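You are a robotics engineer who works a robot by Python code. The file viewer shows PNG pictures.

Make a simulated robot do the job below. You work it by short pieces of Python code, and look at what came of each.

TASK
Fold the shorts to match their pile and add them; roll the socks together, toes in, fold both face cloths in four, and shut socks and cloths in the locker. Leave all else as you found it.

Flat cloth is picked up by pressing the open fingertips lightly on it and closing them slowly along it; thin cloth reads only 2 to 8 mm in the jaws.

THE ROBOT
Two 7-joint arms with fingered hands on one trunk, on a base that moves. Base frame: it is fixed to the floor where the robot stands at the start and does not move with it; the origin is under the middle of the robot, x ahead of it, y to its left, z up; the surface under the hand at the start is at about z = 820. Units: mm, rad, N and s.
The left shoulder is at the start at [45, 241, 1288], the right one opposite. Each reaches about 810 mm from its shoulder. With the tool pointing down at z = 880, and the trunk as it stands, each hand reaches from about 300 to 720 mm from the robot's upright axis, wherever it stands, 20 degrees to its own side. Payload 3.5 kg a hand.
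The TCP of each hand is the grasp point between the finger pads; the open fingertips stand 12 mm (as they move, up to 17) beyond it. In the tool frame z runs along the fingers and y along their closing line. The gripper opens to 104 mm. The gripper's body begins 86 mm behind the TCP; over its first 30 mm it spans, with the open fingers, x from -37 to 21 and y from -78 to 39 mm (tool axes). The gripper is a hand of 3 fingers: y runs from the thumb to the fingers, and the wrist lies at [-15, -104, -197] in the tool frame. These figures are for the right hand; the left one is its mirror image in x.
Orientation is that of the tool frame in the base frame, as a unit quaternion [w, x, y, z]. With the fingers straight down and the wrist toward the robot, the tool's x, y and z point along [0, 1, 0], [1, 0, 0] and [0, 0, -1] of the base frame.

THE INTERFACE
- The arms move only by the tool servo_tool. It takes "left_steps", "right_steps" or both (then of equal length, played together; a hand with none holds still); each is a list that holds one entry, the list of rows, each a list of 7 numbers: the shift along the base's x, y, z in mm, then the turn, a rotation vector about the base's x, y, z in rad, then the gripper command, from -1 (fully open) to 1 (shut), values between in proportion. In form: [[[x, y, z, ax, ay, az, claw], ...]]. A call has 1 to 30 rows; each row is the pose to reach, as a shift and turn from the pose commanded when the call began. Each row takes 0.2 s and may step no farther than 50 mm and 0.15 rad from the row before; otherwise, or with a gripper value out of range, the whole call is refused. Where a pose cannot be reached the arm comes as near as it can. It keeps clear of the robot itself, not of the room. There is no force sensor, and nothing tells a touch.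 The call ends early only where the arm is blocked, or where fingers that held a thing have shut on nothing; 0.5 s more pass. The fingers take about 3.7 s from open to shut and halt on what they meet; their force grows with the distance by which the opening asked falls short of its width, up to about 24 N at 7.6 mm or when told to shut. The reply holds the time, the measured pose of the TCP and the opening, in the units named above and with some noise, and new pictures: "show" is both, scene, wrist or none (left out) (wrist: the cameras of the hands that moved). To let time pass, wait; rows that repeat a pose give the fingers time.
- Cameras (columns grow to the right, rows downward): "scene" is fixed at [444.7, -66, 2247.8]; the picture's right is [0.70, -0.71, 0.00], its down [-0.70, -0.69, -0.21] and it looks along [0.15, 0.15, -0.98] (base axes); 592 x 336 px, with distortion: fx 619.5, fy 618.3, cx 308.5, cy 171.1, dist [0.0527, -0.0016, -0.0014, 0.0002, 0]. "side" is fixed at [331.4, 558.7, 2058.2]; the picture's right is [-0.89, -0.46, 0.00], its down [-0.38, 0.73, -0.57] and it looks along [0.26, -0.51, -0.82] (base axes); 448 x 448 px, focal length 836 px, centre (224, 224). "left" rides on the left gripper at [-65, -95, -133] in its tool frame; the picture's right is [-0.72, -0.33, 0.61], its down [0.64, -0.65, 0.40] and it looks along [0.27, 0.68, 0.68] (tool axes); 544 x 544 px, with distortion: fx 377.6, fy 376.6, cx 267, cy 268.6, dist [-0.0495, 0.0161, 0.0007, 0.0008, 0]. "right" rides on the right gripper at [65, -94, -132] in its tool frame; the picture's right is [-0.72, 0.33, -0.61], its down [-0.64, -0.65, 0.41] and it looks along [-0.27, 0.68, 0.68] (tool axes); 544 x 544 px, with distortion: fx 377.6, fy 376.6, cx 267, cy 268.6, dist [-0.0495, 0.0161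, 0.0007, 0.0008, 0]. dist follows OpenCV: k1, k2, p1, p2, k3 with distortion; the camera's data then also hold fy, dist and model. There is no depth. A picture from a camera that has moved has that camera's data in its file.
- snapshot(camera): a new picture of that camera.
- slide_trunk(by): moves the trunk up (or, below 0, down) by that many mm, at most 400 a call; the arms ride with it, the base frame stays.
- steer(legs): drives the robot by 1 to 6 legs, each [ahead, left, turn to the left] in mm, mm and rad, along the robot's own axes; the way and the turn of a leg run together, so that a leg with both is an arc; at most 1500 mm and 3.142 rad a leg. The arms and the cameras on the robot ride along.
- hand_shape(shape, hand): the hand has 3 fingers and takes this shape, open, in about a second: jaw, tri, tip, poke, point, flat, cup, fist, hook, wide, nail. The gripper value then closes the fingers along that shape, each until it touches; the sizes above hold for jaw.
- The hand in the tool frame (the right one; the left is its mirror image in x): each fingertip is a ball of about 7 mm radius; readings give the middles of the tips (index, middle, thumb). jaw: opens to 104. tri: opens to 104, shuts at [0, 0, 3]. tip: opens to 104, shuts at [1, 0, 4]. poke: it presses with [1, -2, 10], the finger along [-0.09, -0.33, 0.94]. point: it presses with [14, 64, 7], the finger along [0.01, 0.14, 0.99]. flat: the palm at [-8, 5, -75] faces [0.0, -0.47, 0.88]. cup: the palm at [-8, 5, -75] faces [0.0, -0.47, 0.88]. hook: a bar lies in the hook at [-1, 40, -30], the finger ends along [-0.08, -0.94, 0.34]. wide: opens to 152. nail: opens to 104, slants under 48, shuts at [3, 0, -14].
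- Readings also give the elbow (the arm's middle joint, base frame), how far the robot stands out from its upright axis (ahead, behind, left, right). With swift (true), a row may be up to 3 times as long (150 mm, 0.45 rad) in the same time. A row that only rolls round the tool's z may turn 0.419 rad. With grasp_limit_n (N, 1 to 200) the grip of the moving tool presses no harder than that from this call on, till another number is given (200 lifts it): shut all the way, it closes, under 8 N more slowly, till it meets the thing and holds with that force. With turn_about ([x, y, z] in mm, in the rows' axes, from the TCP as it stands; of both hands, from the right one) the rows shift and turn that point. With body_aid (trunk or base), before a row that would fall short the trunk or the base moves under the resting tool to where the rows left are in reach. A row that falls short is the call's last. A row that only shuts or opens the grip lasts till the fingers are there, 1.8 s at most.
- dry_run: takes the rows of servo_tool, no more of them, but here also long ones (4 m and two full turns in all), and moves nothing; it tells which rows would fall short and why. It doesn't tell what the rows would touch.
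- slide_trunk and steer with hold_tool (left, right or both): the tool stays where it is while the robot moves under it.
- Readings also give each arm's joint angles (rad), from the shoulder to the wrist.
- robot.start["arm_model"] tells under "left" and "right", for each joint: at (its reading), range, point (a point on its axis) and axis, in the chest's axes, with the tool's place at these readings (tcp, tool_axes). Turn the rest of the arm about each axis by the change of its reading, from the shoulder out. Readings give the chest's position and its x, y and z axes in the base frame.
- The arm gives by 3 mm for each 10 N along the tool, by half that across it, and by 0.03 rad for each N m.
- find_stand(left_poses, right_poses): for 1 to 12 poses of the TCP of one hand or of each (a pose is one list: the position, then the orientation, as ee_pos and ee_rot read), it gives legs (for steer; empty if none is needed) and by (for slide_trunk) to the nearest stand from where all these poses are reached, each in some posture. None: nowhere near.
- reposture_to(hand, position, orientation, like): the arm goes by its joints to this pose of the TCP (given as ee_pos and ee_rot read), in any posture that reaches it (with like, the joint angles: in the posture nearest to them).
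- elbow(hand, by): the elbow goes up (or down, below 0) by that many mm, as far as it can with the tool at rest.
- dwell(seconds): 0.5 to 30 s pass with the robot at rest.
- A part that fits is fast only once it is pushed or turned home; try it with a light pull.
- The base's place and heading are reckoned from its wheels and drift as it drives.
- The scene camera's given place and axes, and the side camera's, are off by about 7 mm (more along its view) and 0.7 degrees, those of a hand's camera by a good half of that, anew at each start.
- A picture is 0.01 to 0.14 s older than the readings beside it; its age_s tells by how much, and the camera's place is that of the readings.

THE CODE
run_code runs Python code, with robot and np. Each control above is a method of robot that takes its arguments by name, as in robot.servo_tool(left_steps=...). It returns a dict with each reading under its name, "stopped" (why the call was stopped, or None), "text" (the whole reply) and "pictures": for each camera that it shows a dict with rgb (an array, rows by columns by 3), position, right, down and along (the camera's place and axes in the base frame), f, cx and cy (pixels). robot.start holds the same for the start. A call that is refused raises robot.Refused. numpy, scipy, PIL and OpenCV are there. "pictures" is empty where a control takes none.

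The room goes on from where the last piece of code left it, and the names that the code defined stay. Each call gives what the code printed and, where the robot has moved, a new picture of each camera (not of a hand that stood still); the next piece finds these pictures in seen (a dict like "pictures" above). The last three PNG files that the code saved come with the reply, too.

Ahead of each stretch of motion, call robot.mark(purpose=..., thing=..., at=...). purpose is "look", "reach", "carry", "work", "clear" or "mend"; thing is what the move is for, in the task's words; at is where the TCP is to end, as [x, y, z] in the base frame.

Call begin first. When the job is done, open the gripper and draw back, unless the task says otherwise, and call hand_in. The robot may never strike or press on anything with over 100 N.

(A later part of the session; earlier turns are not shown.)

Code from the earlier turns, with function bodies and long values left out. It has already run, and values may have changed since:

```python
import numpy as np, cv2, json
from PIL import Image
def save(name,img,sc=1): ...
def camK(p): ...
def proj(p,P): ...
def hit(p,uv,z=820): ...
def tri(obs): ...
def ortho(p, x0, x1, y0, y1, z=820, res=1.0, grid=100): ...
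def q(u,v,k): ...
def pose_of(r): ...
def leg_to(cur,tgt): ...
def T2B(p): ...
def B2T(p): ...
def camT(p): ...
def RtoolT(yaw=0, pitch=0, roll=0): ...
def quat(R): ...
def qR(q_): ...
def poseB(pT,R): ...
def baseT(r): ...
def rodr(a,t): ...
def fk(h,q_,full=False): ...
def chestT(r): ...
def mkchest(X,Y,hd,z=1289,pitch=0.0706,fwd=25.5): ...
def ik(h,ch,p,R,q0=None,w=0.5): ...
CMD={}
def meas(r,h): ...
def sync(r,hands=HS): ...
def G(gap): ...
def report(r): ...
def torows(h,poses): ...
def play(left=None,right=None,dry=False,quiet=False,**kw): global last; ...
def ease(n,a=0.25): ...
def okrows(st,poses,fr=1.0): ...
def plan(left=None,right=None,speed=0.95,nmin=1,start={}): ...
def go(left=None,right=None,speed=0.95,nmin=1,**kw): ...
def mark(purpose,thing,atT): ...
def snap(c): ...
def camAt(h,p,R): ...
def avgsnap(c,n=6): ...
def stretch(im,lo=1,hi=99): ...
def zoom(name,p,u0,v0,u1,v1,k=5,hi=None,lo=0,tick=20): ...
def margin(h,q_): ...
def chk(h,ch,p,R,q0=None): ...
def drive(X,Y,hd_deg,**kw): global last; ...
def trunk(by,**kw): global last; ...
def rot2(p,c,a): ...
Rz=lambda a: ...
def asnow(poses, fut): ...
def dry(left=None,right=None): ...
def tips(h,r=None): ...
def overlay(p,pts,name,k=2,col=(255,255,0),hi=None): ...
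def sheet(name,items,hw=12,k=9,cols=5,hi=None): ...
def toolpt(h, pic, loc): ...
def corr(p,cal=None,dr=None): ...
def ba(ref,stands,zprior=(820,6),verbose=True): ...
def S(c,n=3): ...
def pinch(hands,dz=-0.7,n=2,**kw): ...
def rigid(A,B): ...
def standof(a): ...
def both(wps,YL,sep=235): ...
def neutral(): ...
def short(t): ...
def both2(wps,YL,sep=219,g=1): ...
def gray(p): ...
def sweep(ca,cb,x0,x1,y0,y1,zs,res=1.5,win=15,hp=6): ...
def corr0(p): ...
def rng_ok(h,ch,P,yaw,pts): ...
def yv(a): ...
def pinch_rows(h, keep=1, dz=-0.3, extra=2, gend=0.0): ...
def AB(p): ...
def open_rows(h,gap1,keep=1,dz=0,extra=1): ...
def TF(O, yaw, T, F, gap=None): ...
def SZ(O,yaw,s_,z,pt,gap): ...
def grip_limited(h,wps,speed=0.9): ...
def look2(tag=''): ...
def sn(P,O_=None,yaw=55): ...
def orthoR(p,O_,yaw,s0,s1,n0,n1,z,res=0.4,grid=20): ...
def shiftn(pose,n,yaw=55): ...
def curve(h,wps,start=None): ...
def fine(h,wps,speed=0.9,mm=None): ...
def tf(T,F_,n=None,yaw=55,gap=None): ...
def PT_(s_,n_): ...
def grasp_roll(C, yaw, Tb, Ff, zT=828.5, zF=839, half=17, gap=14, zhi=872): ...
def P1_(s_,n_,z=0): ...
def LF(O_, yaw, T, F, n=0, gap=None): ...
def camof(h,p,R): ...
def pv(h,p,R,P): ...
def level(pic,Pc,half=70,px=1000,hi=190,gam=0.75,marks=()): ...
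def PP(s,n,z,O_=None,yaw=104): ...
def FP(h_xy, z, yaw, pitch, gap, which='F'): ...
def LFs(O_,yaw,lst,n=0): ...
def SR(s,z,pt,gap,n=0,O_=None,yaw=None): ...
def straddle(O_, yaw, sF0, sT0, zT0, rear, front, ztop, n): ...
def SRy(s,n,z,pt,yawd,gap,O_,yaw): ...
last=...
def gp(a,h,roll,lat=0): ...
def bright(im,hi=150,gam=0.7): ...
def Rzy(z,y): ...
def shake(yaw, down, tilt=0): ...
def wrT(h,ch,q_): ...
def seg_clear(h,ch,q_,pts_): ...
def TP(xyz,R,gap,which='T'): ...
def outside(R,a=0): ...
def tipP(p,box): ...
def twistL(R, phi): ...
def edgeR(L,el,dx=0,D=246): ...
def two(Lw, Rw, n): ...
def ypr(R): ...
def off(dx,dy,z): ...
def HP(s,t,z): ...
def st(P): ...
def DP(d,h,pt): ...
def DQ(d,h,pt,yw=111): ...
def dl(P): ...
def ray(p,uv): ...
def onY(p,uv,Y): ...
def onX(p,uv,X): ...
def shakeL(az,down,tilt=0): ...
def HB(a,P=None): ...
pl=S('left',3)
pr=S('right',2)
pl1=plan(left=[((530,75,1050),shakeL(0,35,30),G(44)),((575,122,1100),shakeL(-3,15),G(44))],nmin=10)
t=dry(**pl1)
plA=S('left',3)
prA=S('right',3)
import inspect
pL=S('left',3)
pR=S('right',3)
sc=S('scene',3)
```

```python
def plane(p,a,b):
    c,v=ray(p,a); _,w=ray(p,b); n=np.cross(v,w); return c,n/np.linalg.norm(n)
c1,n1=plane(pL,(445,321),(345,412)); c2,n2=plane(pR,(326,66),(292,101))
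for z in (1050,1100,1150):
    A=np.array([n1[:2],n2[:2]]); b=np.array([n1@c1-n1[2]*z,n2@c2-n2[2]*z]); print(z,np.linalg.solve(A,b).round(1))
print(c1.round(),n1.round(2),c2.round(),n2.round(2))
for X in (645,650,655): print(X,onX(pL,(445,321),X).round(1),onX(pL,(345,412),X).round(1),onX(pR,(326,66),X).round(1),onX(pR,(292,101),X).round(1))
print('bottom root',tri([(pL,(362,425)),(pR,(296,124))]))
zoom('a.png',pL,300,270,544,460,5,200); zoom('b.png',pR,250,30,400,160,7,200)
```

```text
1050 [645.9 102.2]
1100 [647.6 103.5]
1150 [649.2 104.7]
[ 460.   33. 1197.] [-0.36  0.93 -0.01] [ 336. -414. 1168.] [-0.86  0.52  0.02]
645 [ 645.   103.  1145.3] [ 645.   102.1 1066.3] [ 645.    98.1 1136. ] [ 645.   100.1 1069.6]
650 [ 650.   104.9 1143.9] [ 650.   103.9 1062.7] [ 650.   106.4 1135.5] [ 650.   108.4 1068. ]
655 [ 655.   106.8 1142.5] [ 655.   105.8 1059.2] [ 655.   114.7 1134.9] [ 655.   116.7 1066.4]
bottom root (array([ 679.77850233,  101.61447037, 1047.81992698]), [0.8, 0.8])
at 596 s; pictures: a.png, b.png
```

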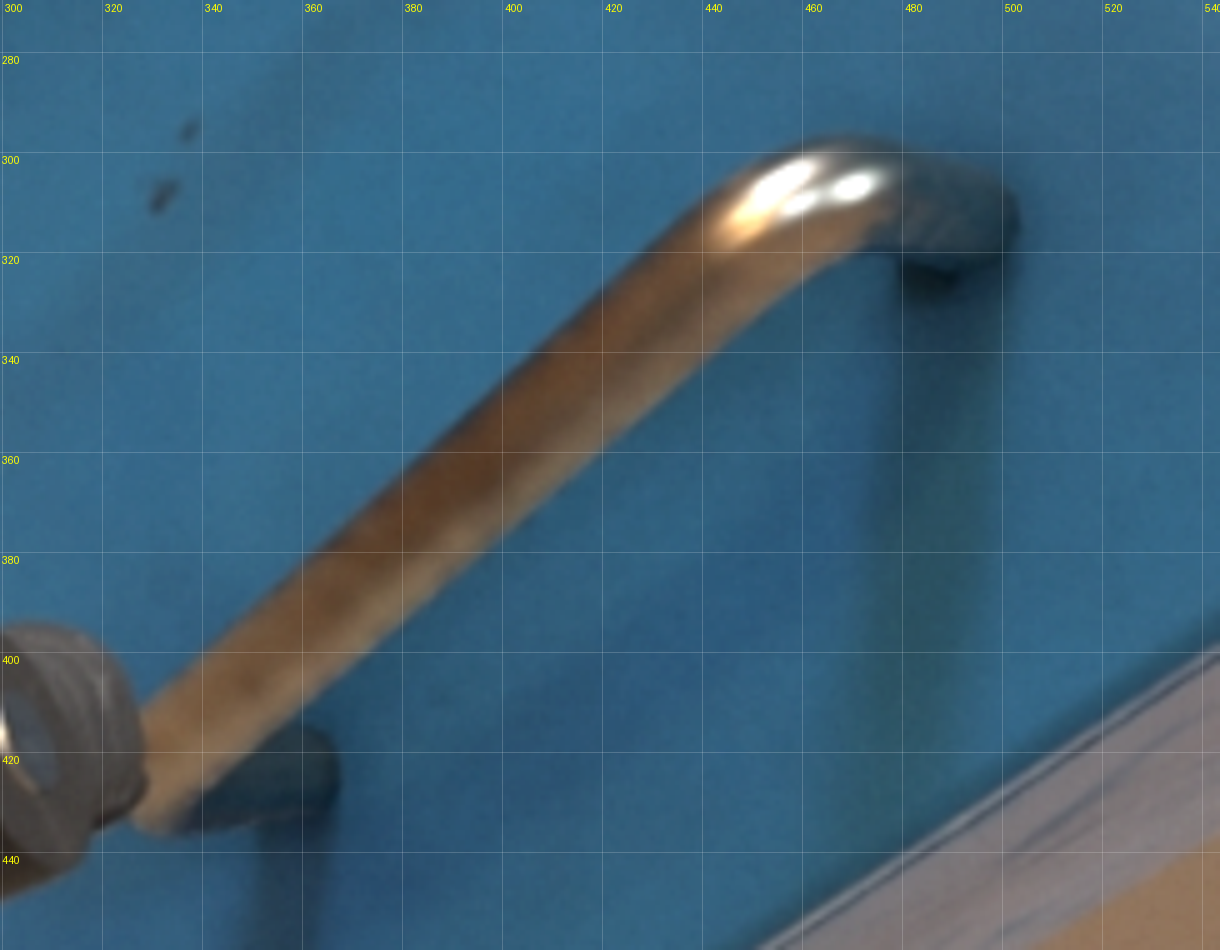

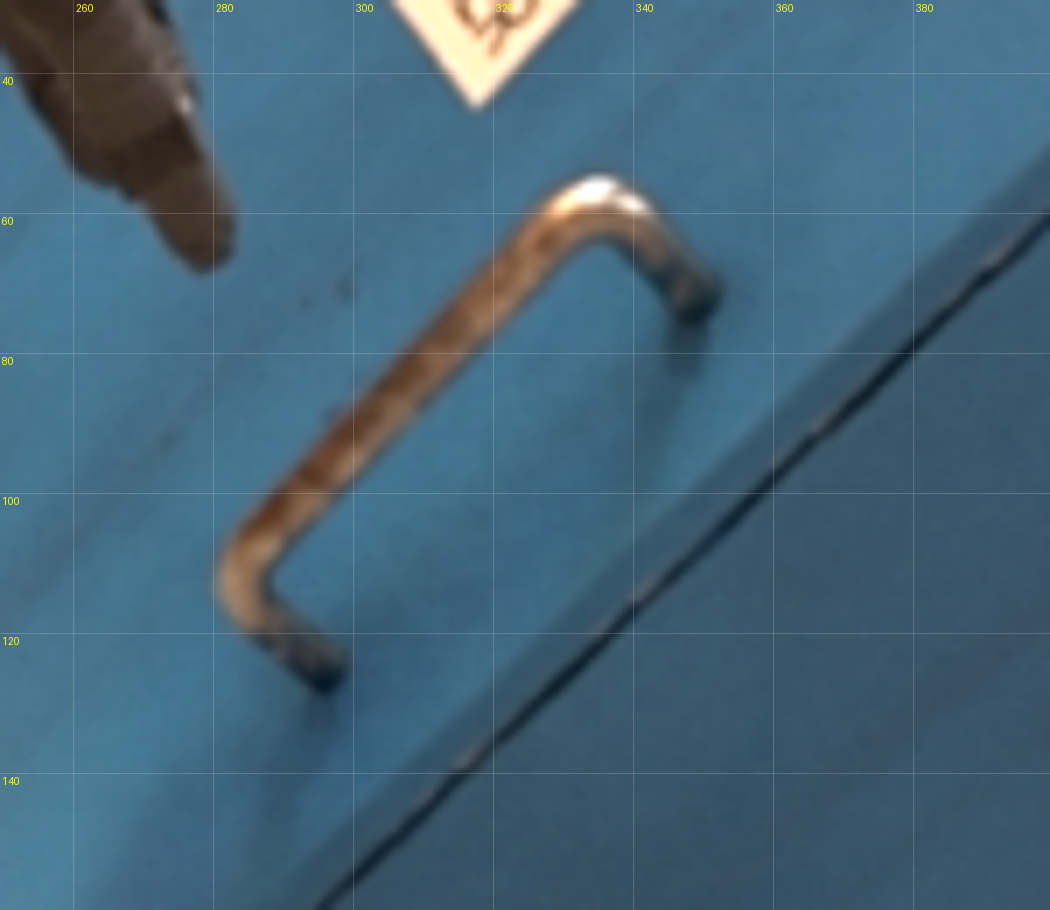

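```python
def vline(pa,a,b,pb,c_,d_,zs=(900,1100,1300)):
    c1,n1=plane(pa,a,b); c2,n2=plane(pb,c_,d_)
    return [np.linalg.solve(np.array([n1[:2],n2[:2]]),np.array([n1@c1-n1[2]*z,n2@c2-n2[2]*z])).round(1) for z in zs]
zoom('a.png',pR,160,0,320,260,5,220); zoom('b.png',pL,150,0,300,220,5,220)
for X in (675,680,685,690): print(X,onX(pL,(276,0),X).round(1),onX(pL,(172,197),X).round(1),onX(pR,(246,33),X).round(1),onX(pR,(205,86),X).round(1))
print('base corners',hit(pR,(195,104),821).round(1),hit(pR,(223,230),821).round(1),hit(pR,(286,260),821).round(1))
print('table',hit(pR,(92,32),821).round(1),hit(pR,(60,280),821).round(1))
```

```text
675 [ 675.   518.6 1241.5] [675.  510.1 958.7] [ 675.   484.8 1040. ] [675.  482.9 890.6]
680 [ 680.   529.9 1242.6] [680.  521.1 953.2] [ 680.   498.  1038.1] [680.  496.1 886.5]
685 [ 685.   541.2 1243.6] [685.  532.2 947.7] [ 685.   511.2 1036.2] [685.  509.4 882.4]
690 [ 690.   552.5 1244.6] [690.  543.3 942.2] [ 690.   524.5 1034.3] [690.  522.6 878.3]
base corners [702.6 534.4 821. ] [709.3  75.9 821. ] [883.7  74.8 821. ]
table [430.3 538.  821. ] [ 442.1 -136.7  821. ]
at 596 s; pictures: a.png, b.png
```

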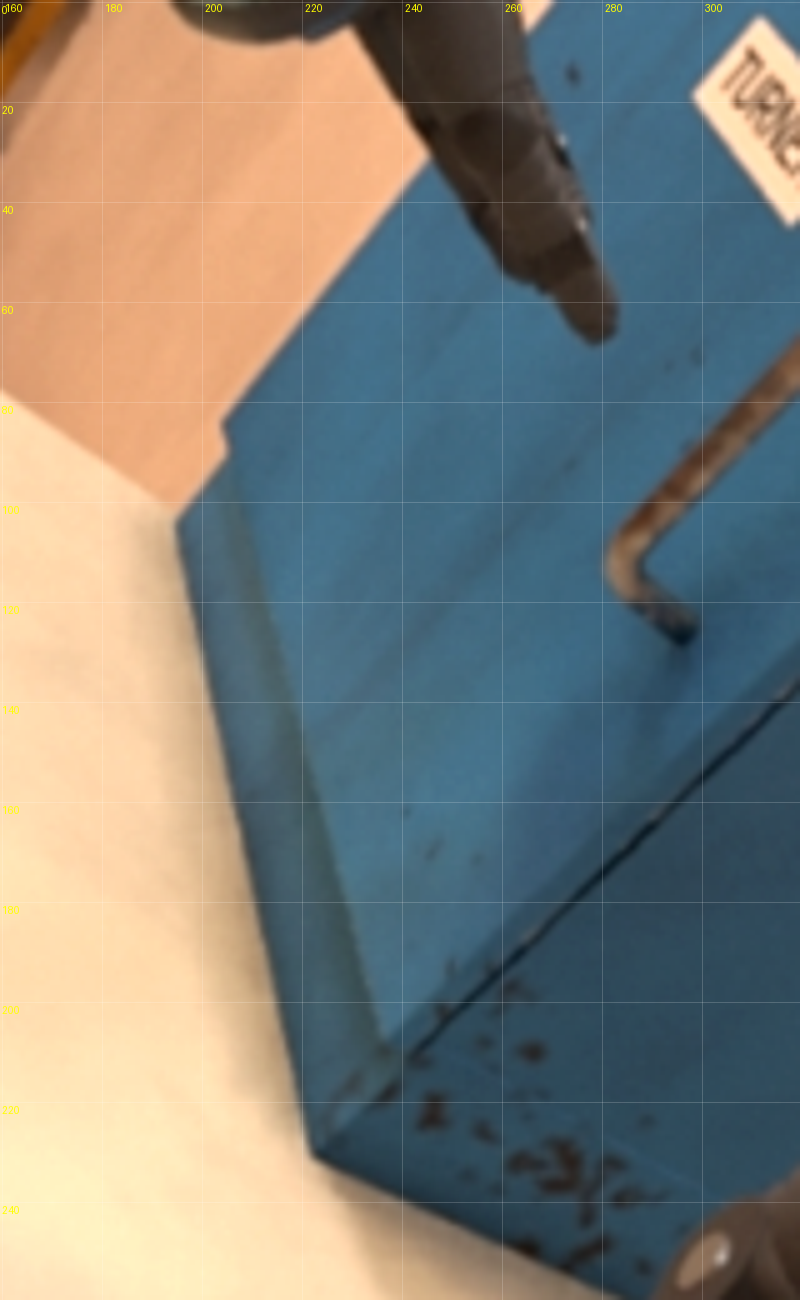

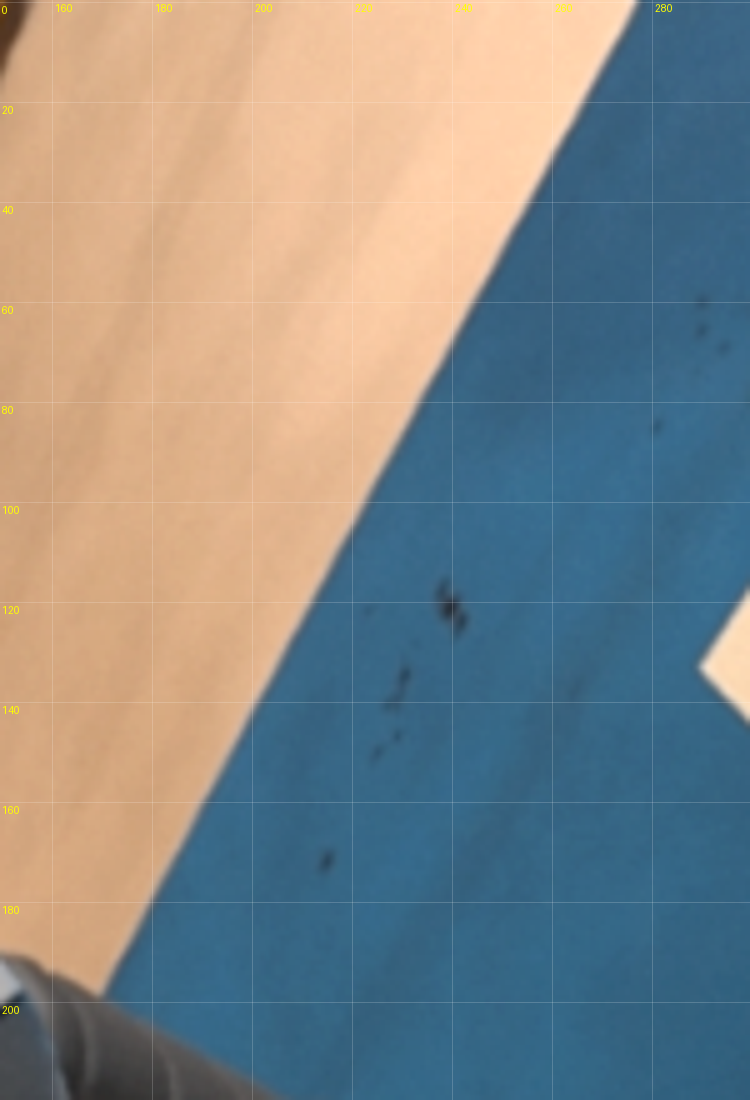

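```python
H0=np.array([649.,104.]); HG=np.array([688.,524.])
def doorpose(a,az,g=1.0,beyond=11,z=1099):
    R=shakeL(az,15); b=HB(a); p=np.array([b[0],b[1],z])+beyond*R[:,2]
    return [p,R,g]
AZ=lambda a: float(np.interp(a,[0,15,30,45,60,75,90],[-5,-8,-10,-10,-10,-12,-18]))
print(doorpose(0,-5)[0])
g0=CMD['left'][2]
p0,R0,_=doorpose(0,-5)
pl_=plan(left=[[p0-45*R0[:,2]*[1,1,0],R0,g0],[p0,R0,g0]],nmin=5)
print(len(pl_['left']),dry(**pl_))
```

```text
[ 659.58475206  103.07395419 1096.1529905 ]
5 every row is in reach
at 596 s; pictures: scene, side
```

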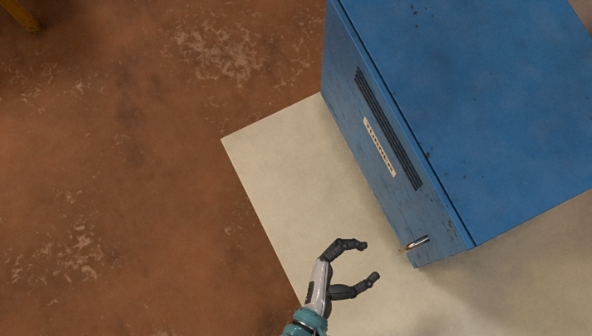

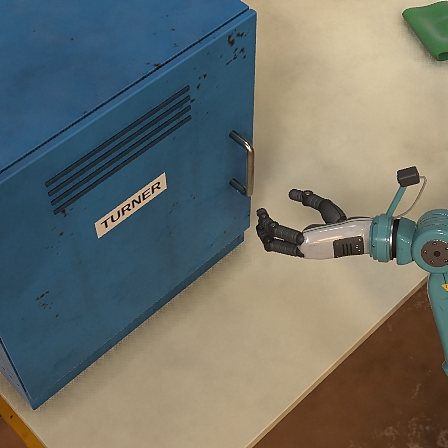

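```python
mark('reach','locker door handle',p0)
play(**pl_)
print(tips('left').round(1))
play(left=[(p0,R0,1.0)]*2)
print(tips('left').round(1))
```

```text
L [ 659.2  102.5 1096.4] ypr [ 85.2  -0.1 -75. ] err [-0.4 -0.5  0.2] gap 42.1 q [ 0.76  0.21 -0.11  1.74 -0.5  -1.19  1.99] elb [238.  47. 962.]
R [ 454.5 -337.  1065.3] ypr [60.5 15.1 -0.1] err [-0.3  0.1 -0.2] gap 0.8 q [ 1.97  0.92 -1.73  2.05  1.63 -0.63  0.12] elb [ 246. -715. 1234.]
t 597.3 base [ -29.13  -254.974    0.001] chest [  24.5 -252.8 1189. ]
[[ 666.8  131.1 1101.5]
 [ 662.4  132.1 1084.7]
 [ 659.8   71.8 1095.9]]
L [ 660.7  103.1 1095.4] ypr [ 85.1  -0.1 -75. ] err [ 1.1 -0.  -0.8] gap 2.3 q [ 0.76  0.21 -0.11  1.74 -0.5  -1.19  1.99] elb [238.  47. 962.]
R [ 455.1 -337.  1065. ] ypr [60.4 15.1 -0.1] err [ 0.4  0.1 -0.5] gap 0.8 q [ 1.97  0.92 -1.73  2.05  1.63 -0.63  0.12] elb [ 246. -715. 1233.]
t 600.0 base [ -29.035 -254.941    0.001] chest [  25.3 -252.7 1189. ]
[[ 666.4  110.8 1101.6]
 [ 661.   109.3 1083.7]
 [ 661.   103.4 1095.1]]
at 600 s; pictures: scene, left, side
```

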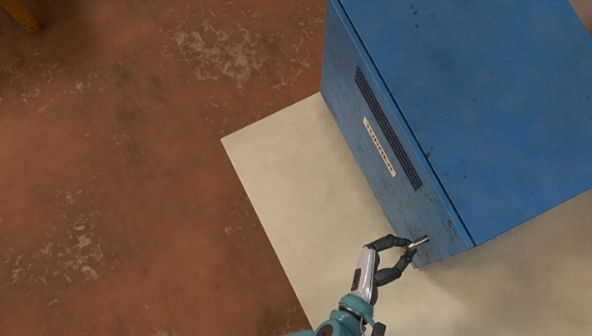

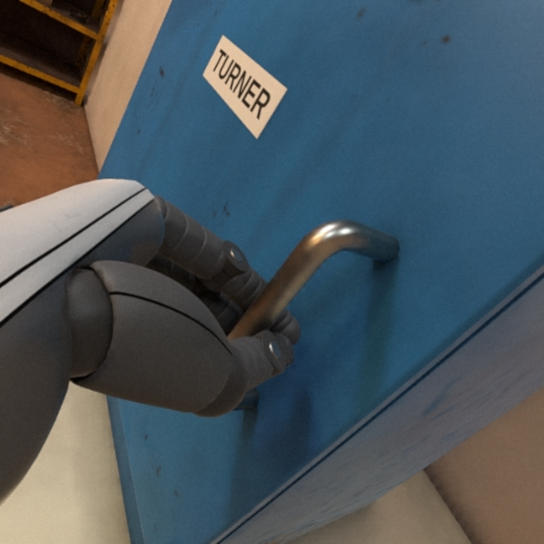

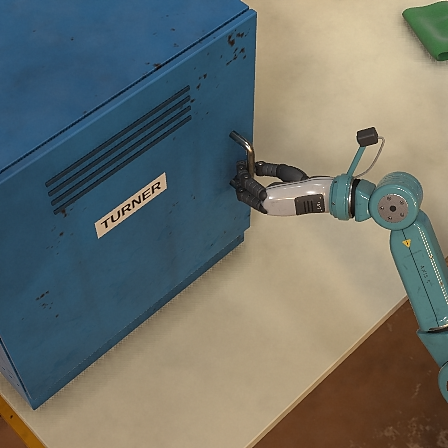

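```python
mark('work','locker door',doorpose(80,AZ(80))[0])
rows=[tuple(doorpose(a,AZ(a))) for a in (0.5,1.1,1.8,2.6,3.5,4.5,5.5)]
play(left=rows)
print(tips('left').round(1))
```

```text
L [ 619.5  108.4 1096.2] ypr [ 84.2   0.1 -75.2] err [ 0.  -0.1  0. ] gap 0.4 q [ 0.65  0.25 -0.08  1.93 -0.44 -1.25  1.94] elb [210.  62. 945.]
R [ 454.6 -336.9 1065.2] ypr [60.5 15.1 -0.1] err [-0.2  0.2 -0.3] gap 0.8 q [ 1.97  0.92 -1.73  2.05  1.63 -0.63  0.12] elb [ 246. -715. 1234.]
t 603.0 base [ -29.163 -254.88     0.001] chest [  24.6 -252.8 1189.1]
[[ 623.8  114.5 1101.1]
 [ 619.5  112.7 1084.6]
 [ 618.3  111.9 1095. ]]
at 603 s; pictures: scene, left, side
```

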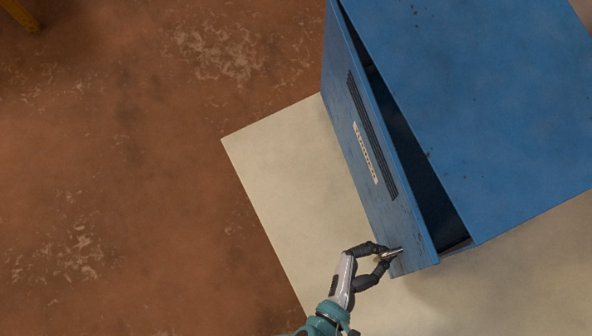

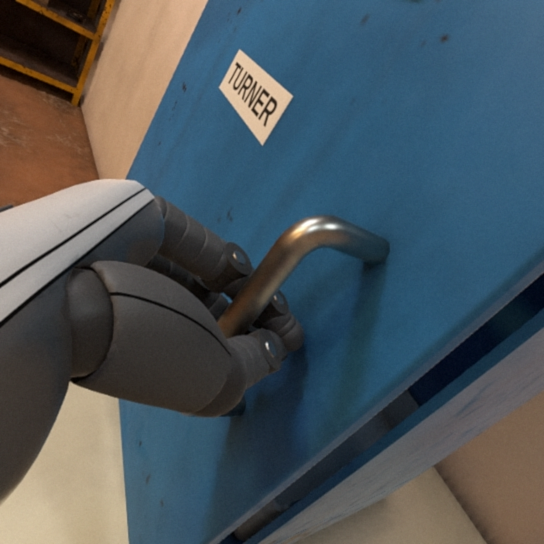

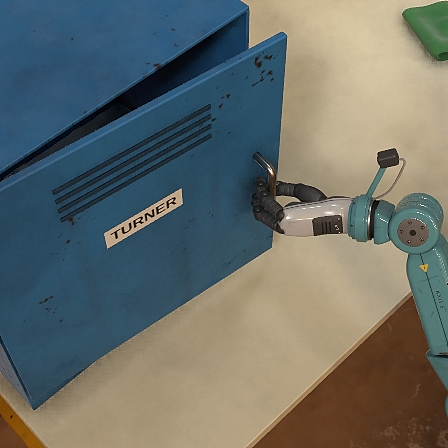

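```python
A_=5.5+(68-5.5)*np.array(ease(18))
rows=[tuple(doorpose(a,AZ(a))) for a in A_]
print(okrows(CMD['left'],rows,0.95))
t=dry(left=rows); print(t)
assert 'short' not in t
play(left=rows)
print(tips('left').round(1))
```

```text
True
left hand would fall short: row 9, 10, 11 (row 9: joint 4 at its end (1 is at the shoulder); short by 32.0 mm and 0.0 rad; another posture of the arm reaches the last pose; with body_aid the robot looks for a p
Traceback (most recent call last):
  File "code236", line 5, in <module>
    assert 'short' not in t
           ^^^^^^^^^^^^^^^^
AssertionError
at 604 s; pictures: scene, side
```

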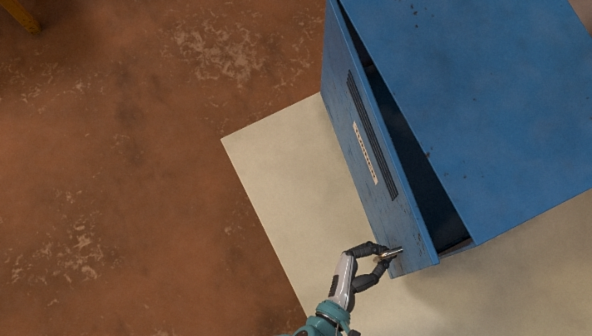

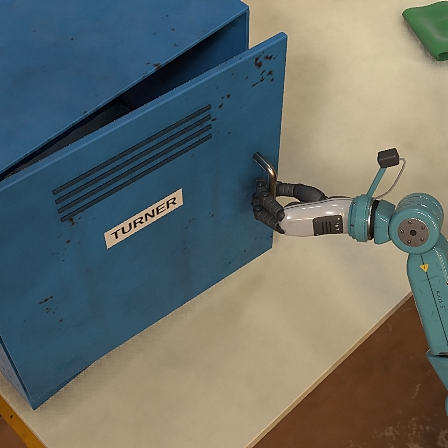

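```python
def doorpose2(a,az,dn,z=1099,beyond=13,g=1.0,tilt=0):
    R=shakeL(az,dn,tilt); b=HB(a); p=np.array([b[0],b[1],z])+beyond*R[:,2]
    return (p,R,g)
A_=5.5+(75-5.5)*np.array(ease(20))
for azm,dn,z in [(-16,15,1099),(-22,15,1099),(-16,5,1090),(-22,5,1090),(-28,5,1090),(-16,-3,1085),(-22,-3,1085)]:
    rows=[doorpose2(a,np.interp(a,[5.5,30,55,75],[-6,azm,azm,azm+2]),np.interp(a,[5.5,28],[15,dn]),np.interp(a,[5.5,28],[1099,z])) for a in A_]
    print(azm,dn,z,okrows(CMD['left'],rows,0.95),dry(left=rows)[:200])
```

```text
-16 15 1099 True every row is in reach
-22 15 1099 True every row is in reach
-16 5 1090 True every row is in reach
-22 5 1090 True every row is in reach
-28 5 1090 True every row is in reach
-16 -3 1085 True every row is in reach
-22 -3 1085 True every row is in reach
at 604 s; pictures: scene, side
```

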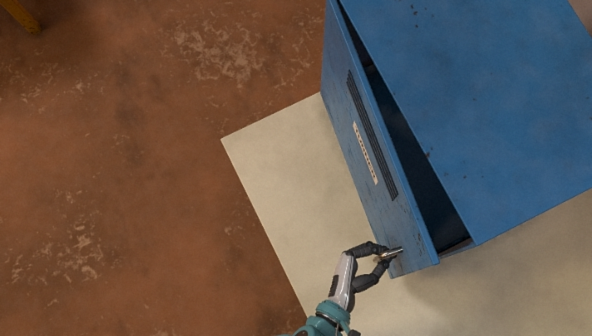

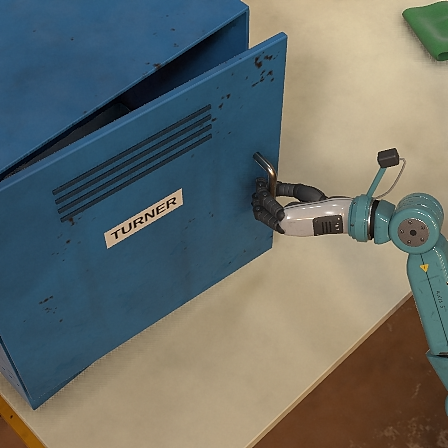

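```python
for aend,aze,dn in [(95,-32,8),(95,-26,8),(92,-32,8),(90,-28,8),(90,-22,8),(86,-28,8)]:
    A_=5.5+(aend-5.5)*np.array(ease(24))
    rows=[doorpose2(a,np.interp(a,[5.5,30,60,aend],[-6,-20,-22,aze]),np.interp(a,[5.5,28],[15,dn]),np.interp(a,[5.5,28],[1099,1094])) for a in A_]
    print(aend,aze,dn,okrows(CMD['left'],rows,0.95),dry(left=rows)[:200])
```

```text
95 -32 8 True left hand would fall short: row 22, 23, 24 (row 22: the arm is stretched; short by 13.0 mm and 0.017 rad; no clear posture reaches the last pose from here; it does with the base 0.0 mm ahead and 100.0
95 -26 8 True left hand would fall short: row 23, 24 (row 23: the arm is stretched; short by 9.0 mm and 0.0 rad; no clear posture reaches the last pose from here; it does with the base 71.0 mm ahead and 71.0 to the
92 -32 8 True left hand would fall short: row 23, 24 (row 23: the arm is stretched; short by 8.0 mm and 0.0 rad; no clear posture reaches the last pose from here; it does with the base 71.0 mm ahead and 71.0 to the
90 -28 8 True every row is in reach
90 -22 8 True every row is in reach
86 -28 8 True every row is in reach
at 604 s; pictures: scene, side
```

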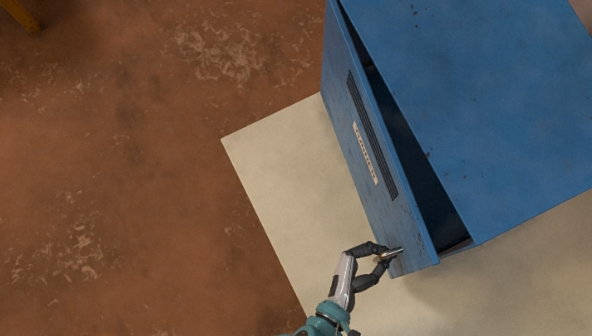

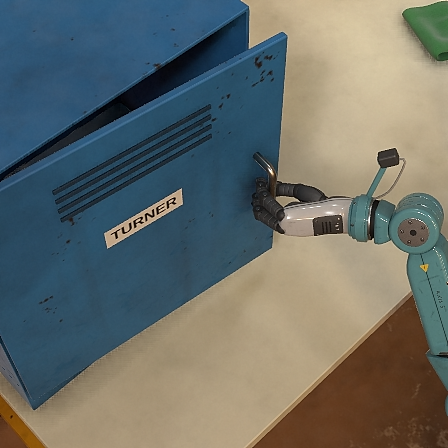

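```python
def dp(a): return doorpose2(a,np.interp(a,[5.5,30,60,90],[-6,-20,-22,-28]),np.interp(a,[5.5,28],[15,8]),np.interp(a,[5.5,28],[1099,1094]))
rows=[dp(a) for a in 5.5+(60-5.5)*np.array(ease(15))]
assert okrows(CMD['left'],rows,0.95)
play(left=rows)
print(tips('left').round(1))
```

```text
L [ 317.5  342.5 1092. ] ypr [ 68.1  -0.2 -81.8] err [ 0.8 -0.4 -0.2] gap 0.0 q [-0.88  0.63  1.23  2.08  1.59 -0.35  1.09] elb [-147.  187. 1060.]
R [ 454.8 -337.  1064.8] ypr [60.4 15.1 -0.1] err [ 0.1  0.1 -0.7] gap 0.8 q [ 1.97  0.92 -1.73  2.05  1.63 -0.63  0.12] elb [ 246. -715. 1233.]
t 607.6 base [ -29.163 -254.88     0.001] chest [  24.9 -252.7 1188.9]
[[ 322.4  344.8 1098.2]
 [ 319.8  346.3 1081.3]
 [ 318.1  347.6 1090.2]]
at 608 s; pictures: scene, left, side
```

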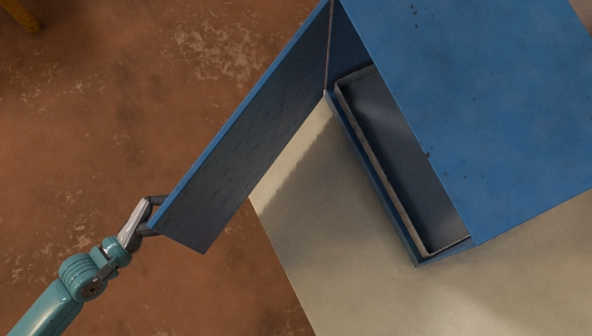

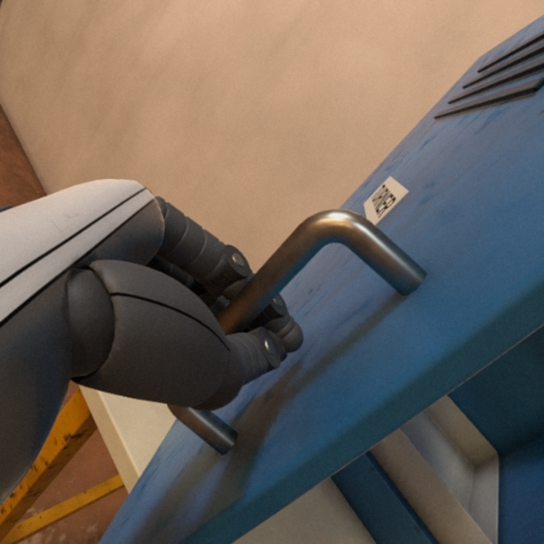

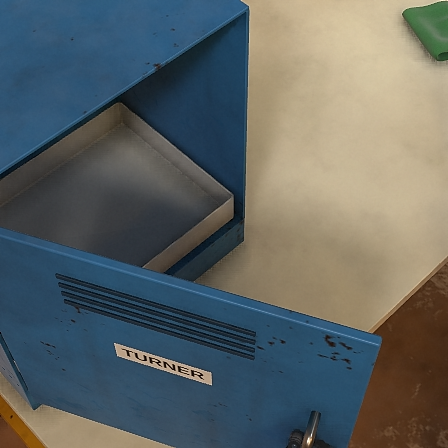

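```python
rows=[dp(a) for a in 60+(89-60)*np.array(ease(9))]
assert okrows(CMD['left'],rows,0.95)
t=dry(left=rows); assert 'short' not in t,t
play(left=rows)
print(tips('left').round(1))
pL=S('left',3); pR=S('right',3); sd=S('side',4); sc=S('scene',4)
Image.fromarray(bright(pL['rgb'],160)).resize((1088,1088),Image.BICUBIC).save('a.png')
Image.fromarray(bright(pR['rgb'],180)).resize((1088,1088),Image.BICUBIC).save('b.png')
Image.fromarray(bright(sd['rgb'],150)).resize((1120,1120),Image.BICUBIC).save('c.png')
```

```text
L [ 280.2  548.3 1092.5] ypr [ 61.9  -0.2 -82.2] err [ 1.4 -1.4  0.3] gap 0.0 q [-0.36  1.15  1.27  0.66  2.18 -1.16  0.08] elb [   3.  275. 1096.]
R [ 454.8 -337.1 1065.1] ypr [60.4 15.1 -0.1] err [ 0.1  0.  -0.4] gap 0.8 q [ 1.97  0.92 -1.73  2.05  1.63 -0.63  0.12] elb [ 246. -715. 1233.]
t 609.9 base [ -29.13  -254.974    0.001] chest [  25.  -252.8 1188.5]
[[ 286.3  550.5 1098.5]
 [ 283.   551.7 1081.8]
 [ 280.6  552.7 1090.1]]
at 610 s; pictures: scene, left, side, a.png, b.png, c.png
```

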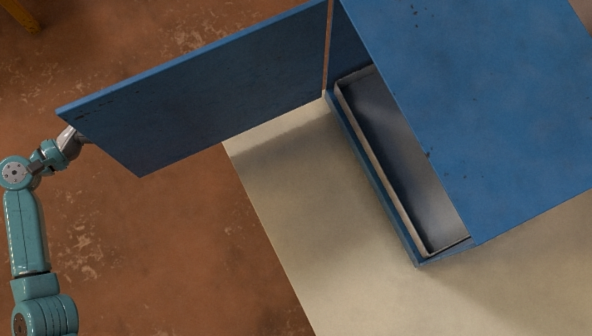

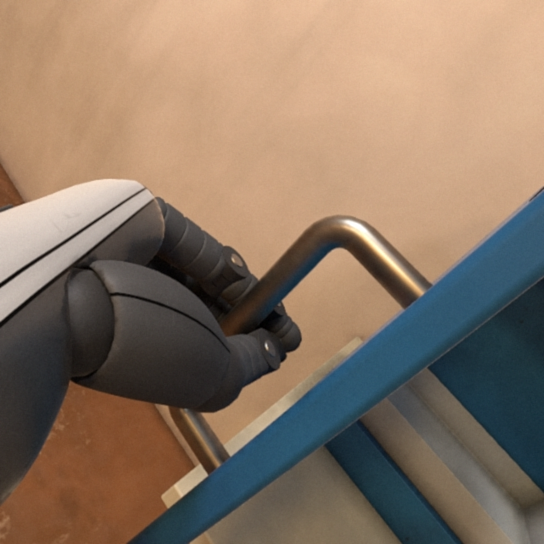

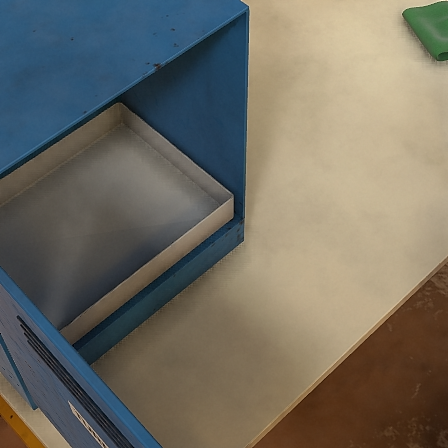

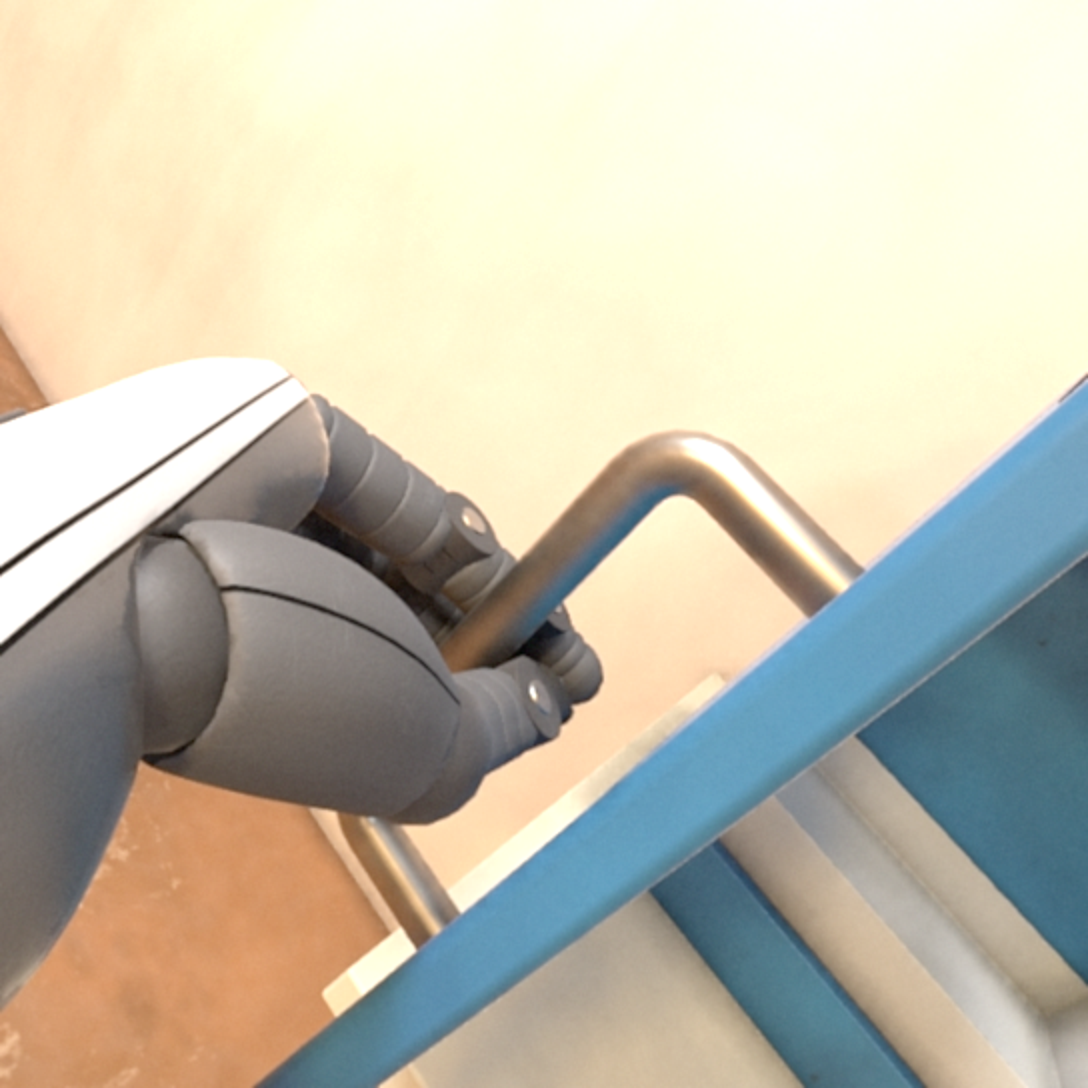

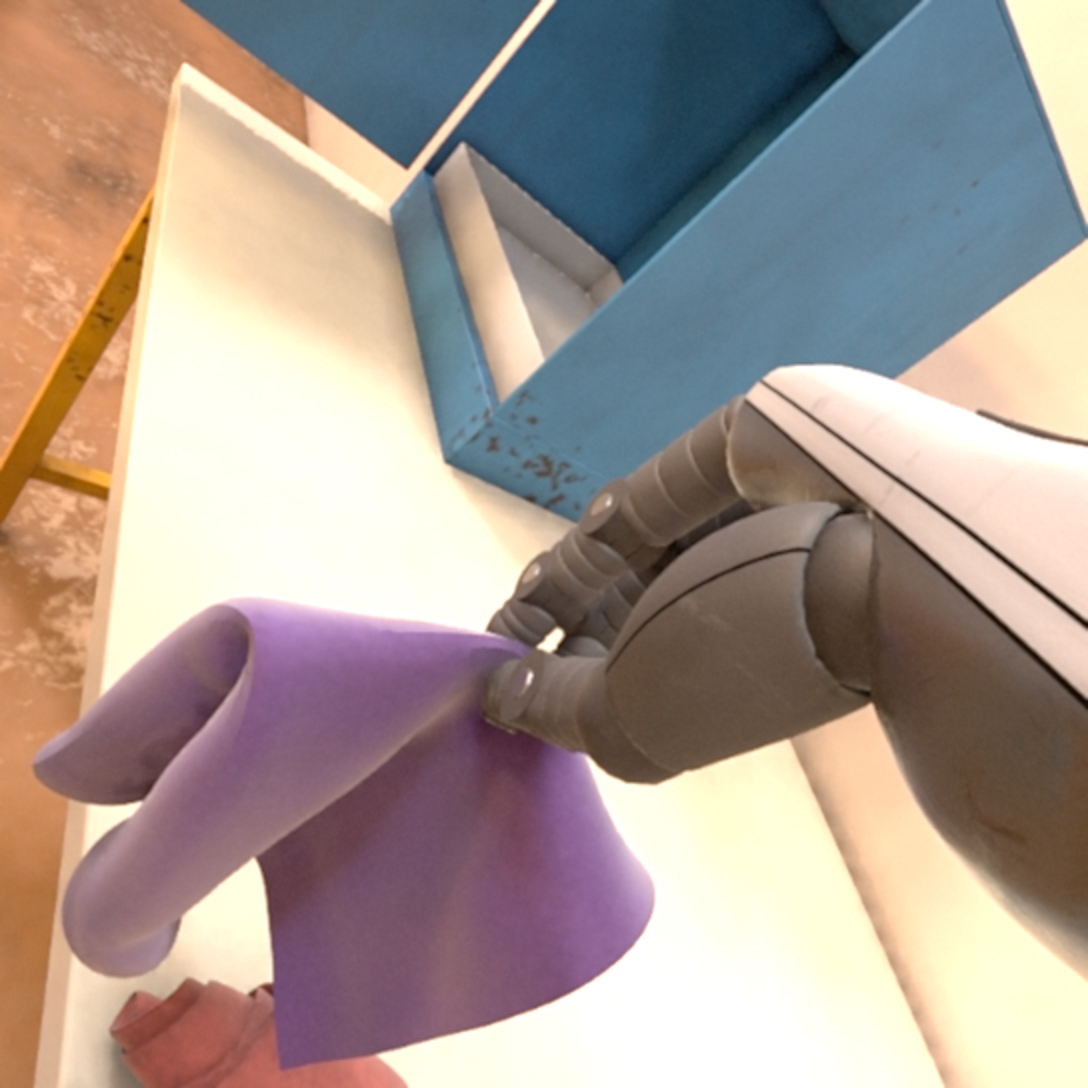

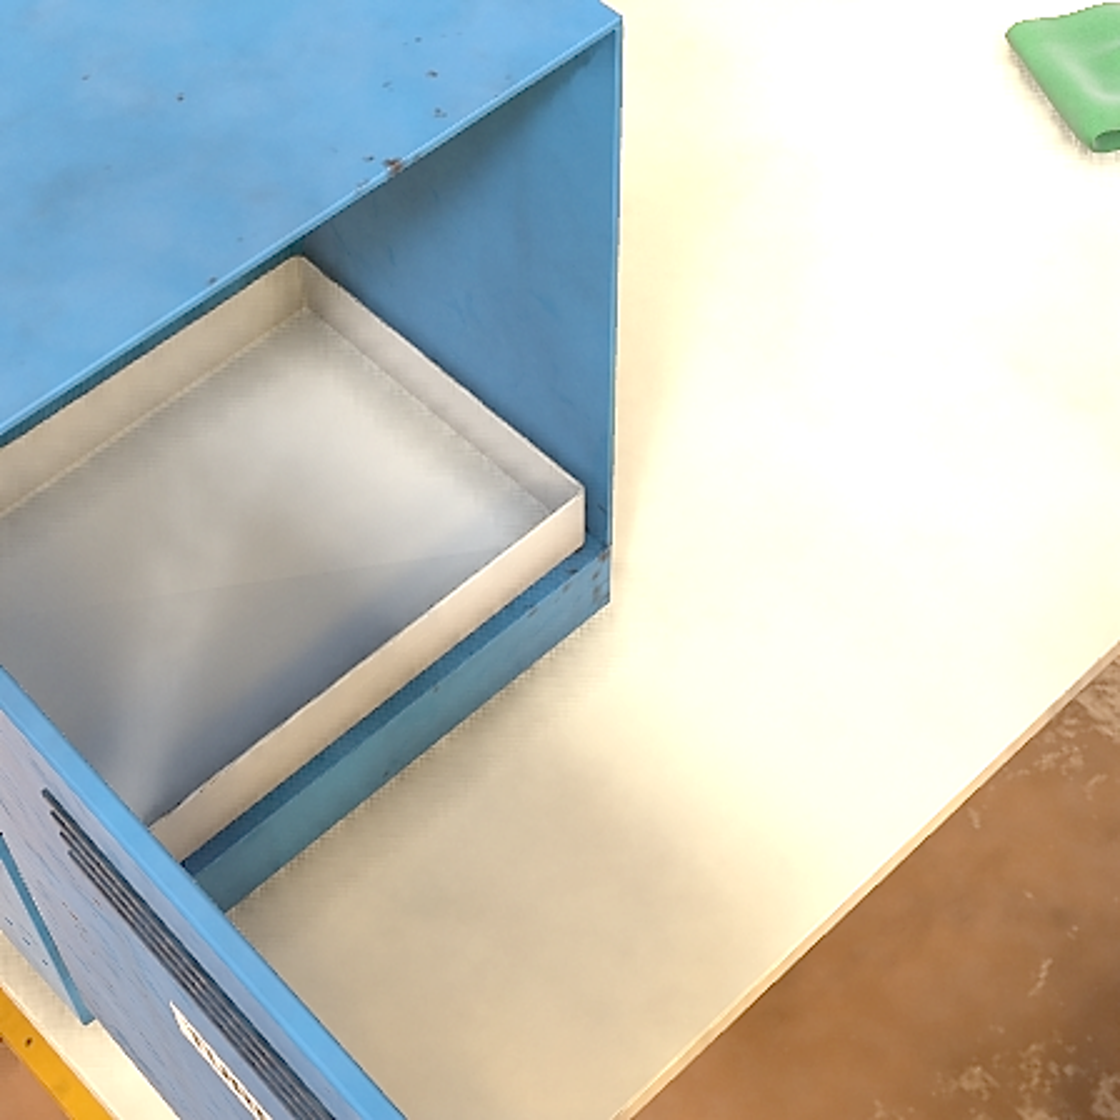

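```python
print('side: base corner',hit(sd,(243.6,240),821).round(1))
X0=hit(sd,(243.6,240),821)[0]
print(' plinth top',onX(sd,(244,218),X0).round(1),' top',onX(sd,(248.5,8),X0).round(1))
zp=onX(sd,(244,218),X0)[2]
tb=hit(sd,(233,218),zp); print(' tray bottom FR',tb.round(1),' rim',onX(sd,(233,195),tb[0]).round(1))
zr=onX(sd,(233,195),tb[0])[2]
br=hit(sd,(120,102),zr); print(' rim BR',br.round(1),'floor BR',onX(sd,(122,123),br[0]-3).round(1))
print('right: base R',hit(pR,(223.5,230.5),821).round(1),'base L',hit(pR,(195.5,105),821).round(1))
print(' plinth R',onX(pR,(247,206),709).round(1),' L',onX(pR,(212,85.5),703).round(1))
for z in (875,880,885): 
    t_=hit(pR,(217,88),z); r_=onY(pR,(232.5,71),t_[1]); b_=hit(pR,(307.5,132),r_[2]); print(z,t_.round(1),r_.round(1),b_.round(1),onY(pR,(295.5,146),b_[1]-3).round(1), onY(pR,(420,22),b_[1]+8).round(1))
print('locker top back R',onY(pR,(543,118),75).round(1),onY(pR,(500,0),75).round(1))
print('left: rim BR',tri([(pL,(524,508)),(sd,(120,102))]))
zoom('a.png',pR,180,0,440,240,4,130); zoom('b.png',sc,300,60,500,290,5,150)
```

```text
side: base corner [707.4  42.  821. ]
 plinth top [707.4  42.9 889.6]  top [ 707.4   47.6 1351.1]
 tray bottom FR [720.3  56.6 889.6]  rim [720.3  57.4 955.9]
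 rim BR [1009.8   60.7  955.9] floor BR [1006.8   65.   905.7]
right: base R [710.7  74.6 821. ] base L [704.  529.6 821. ]
 plinth R [709.   76.  889.8]  L [703.  520.9 890.1]
875 [741.3 580.9 875. ] [745.2 580.9 935.1] [1059.3  593.7  935.1] [1063.1  590.7  877.6] [1066.4  601.7 1349.1]
880 [734.4 564.  880. ] [738.2 564.  939.1] [1047.   576.5  939.1] [1050.7  573.5  882.6] [1054.1  584.5 1346. ]
885 [727.5 547.  885. ] [731.3 547.  943.1] [1034.7  559.3  943.1] [1038.2  556.3  887.6] [1041.7  567.3 1342.9]
locker top back R [1021.2   75.  1341. ] [ 751.6   75.  1344.5]
left: rim BR (array([1070.34812699,   33.32859608,  884.06825823]), [10.4, 10.4])
at 610 s; pictures: a.png, b.png
```

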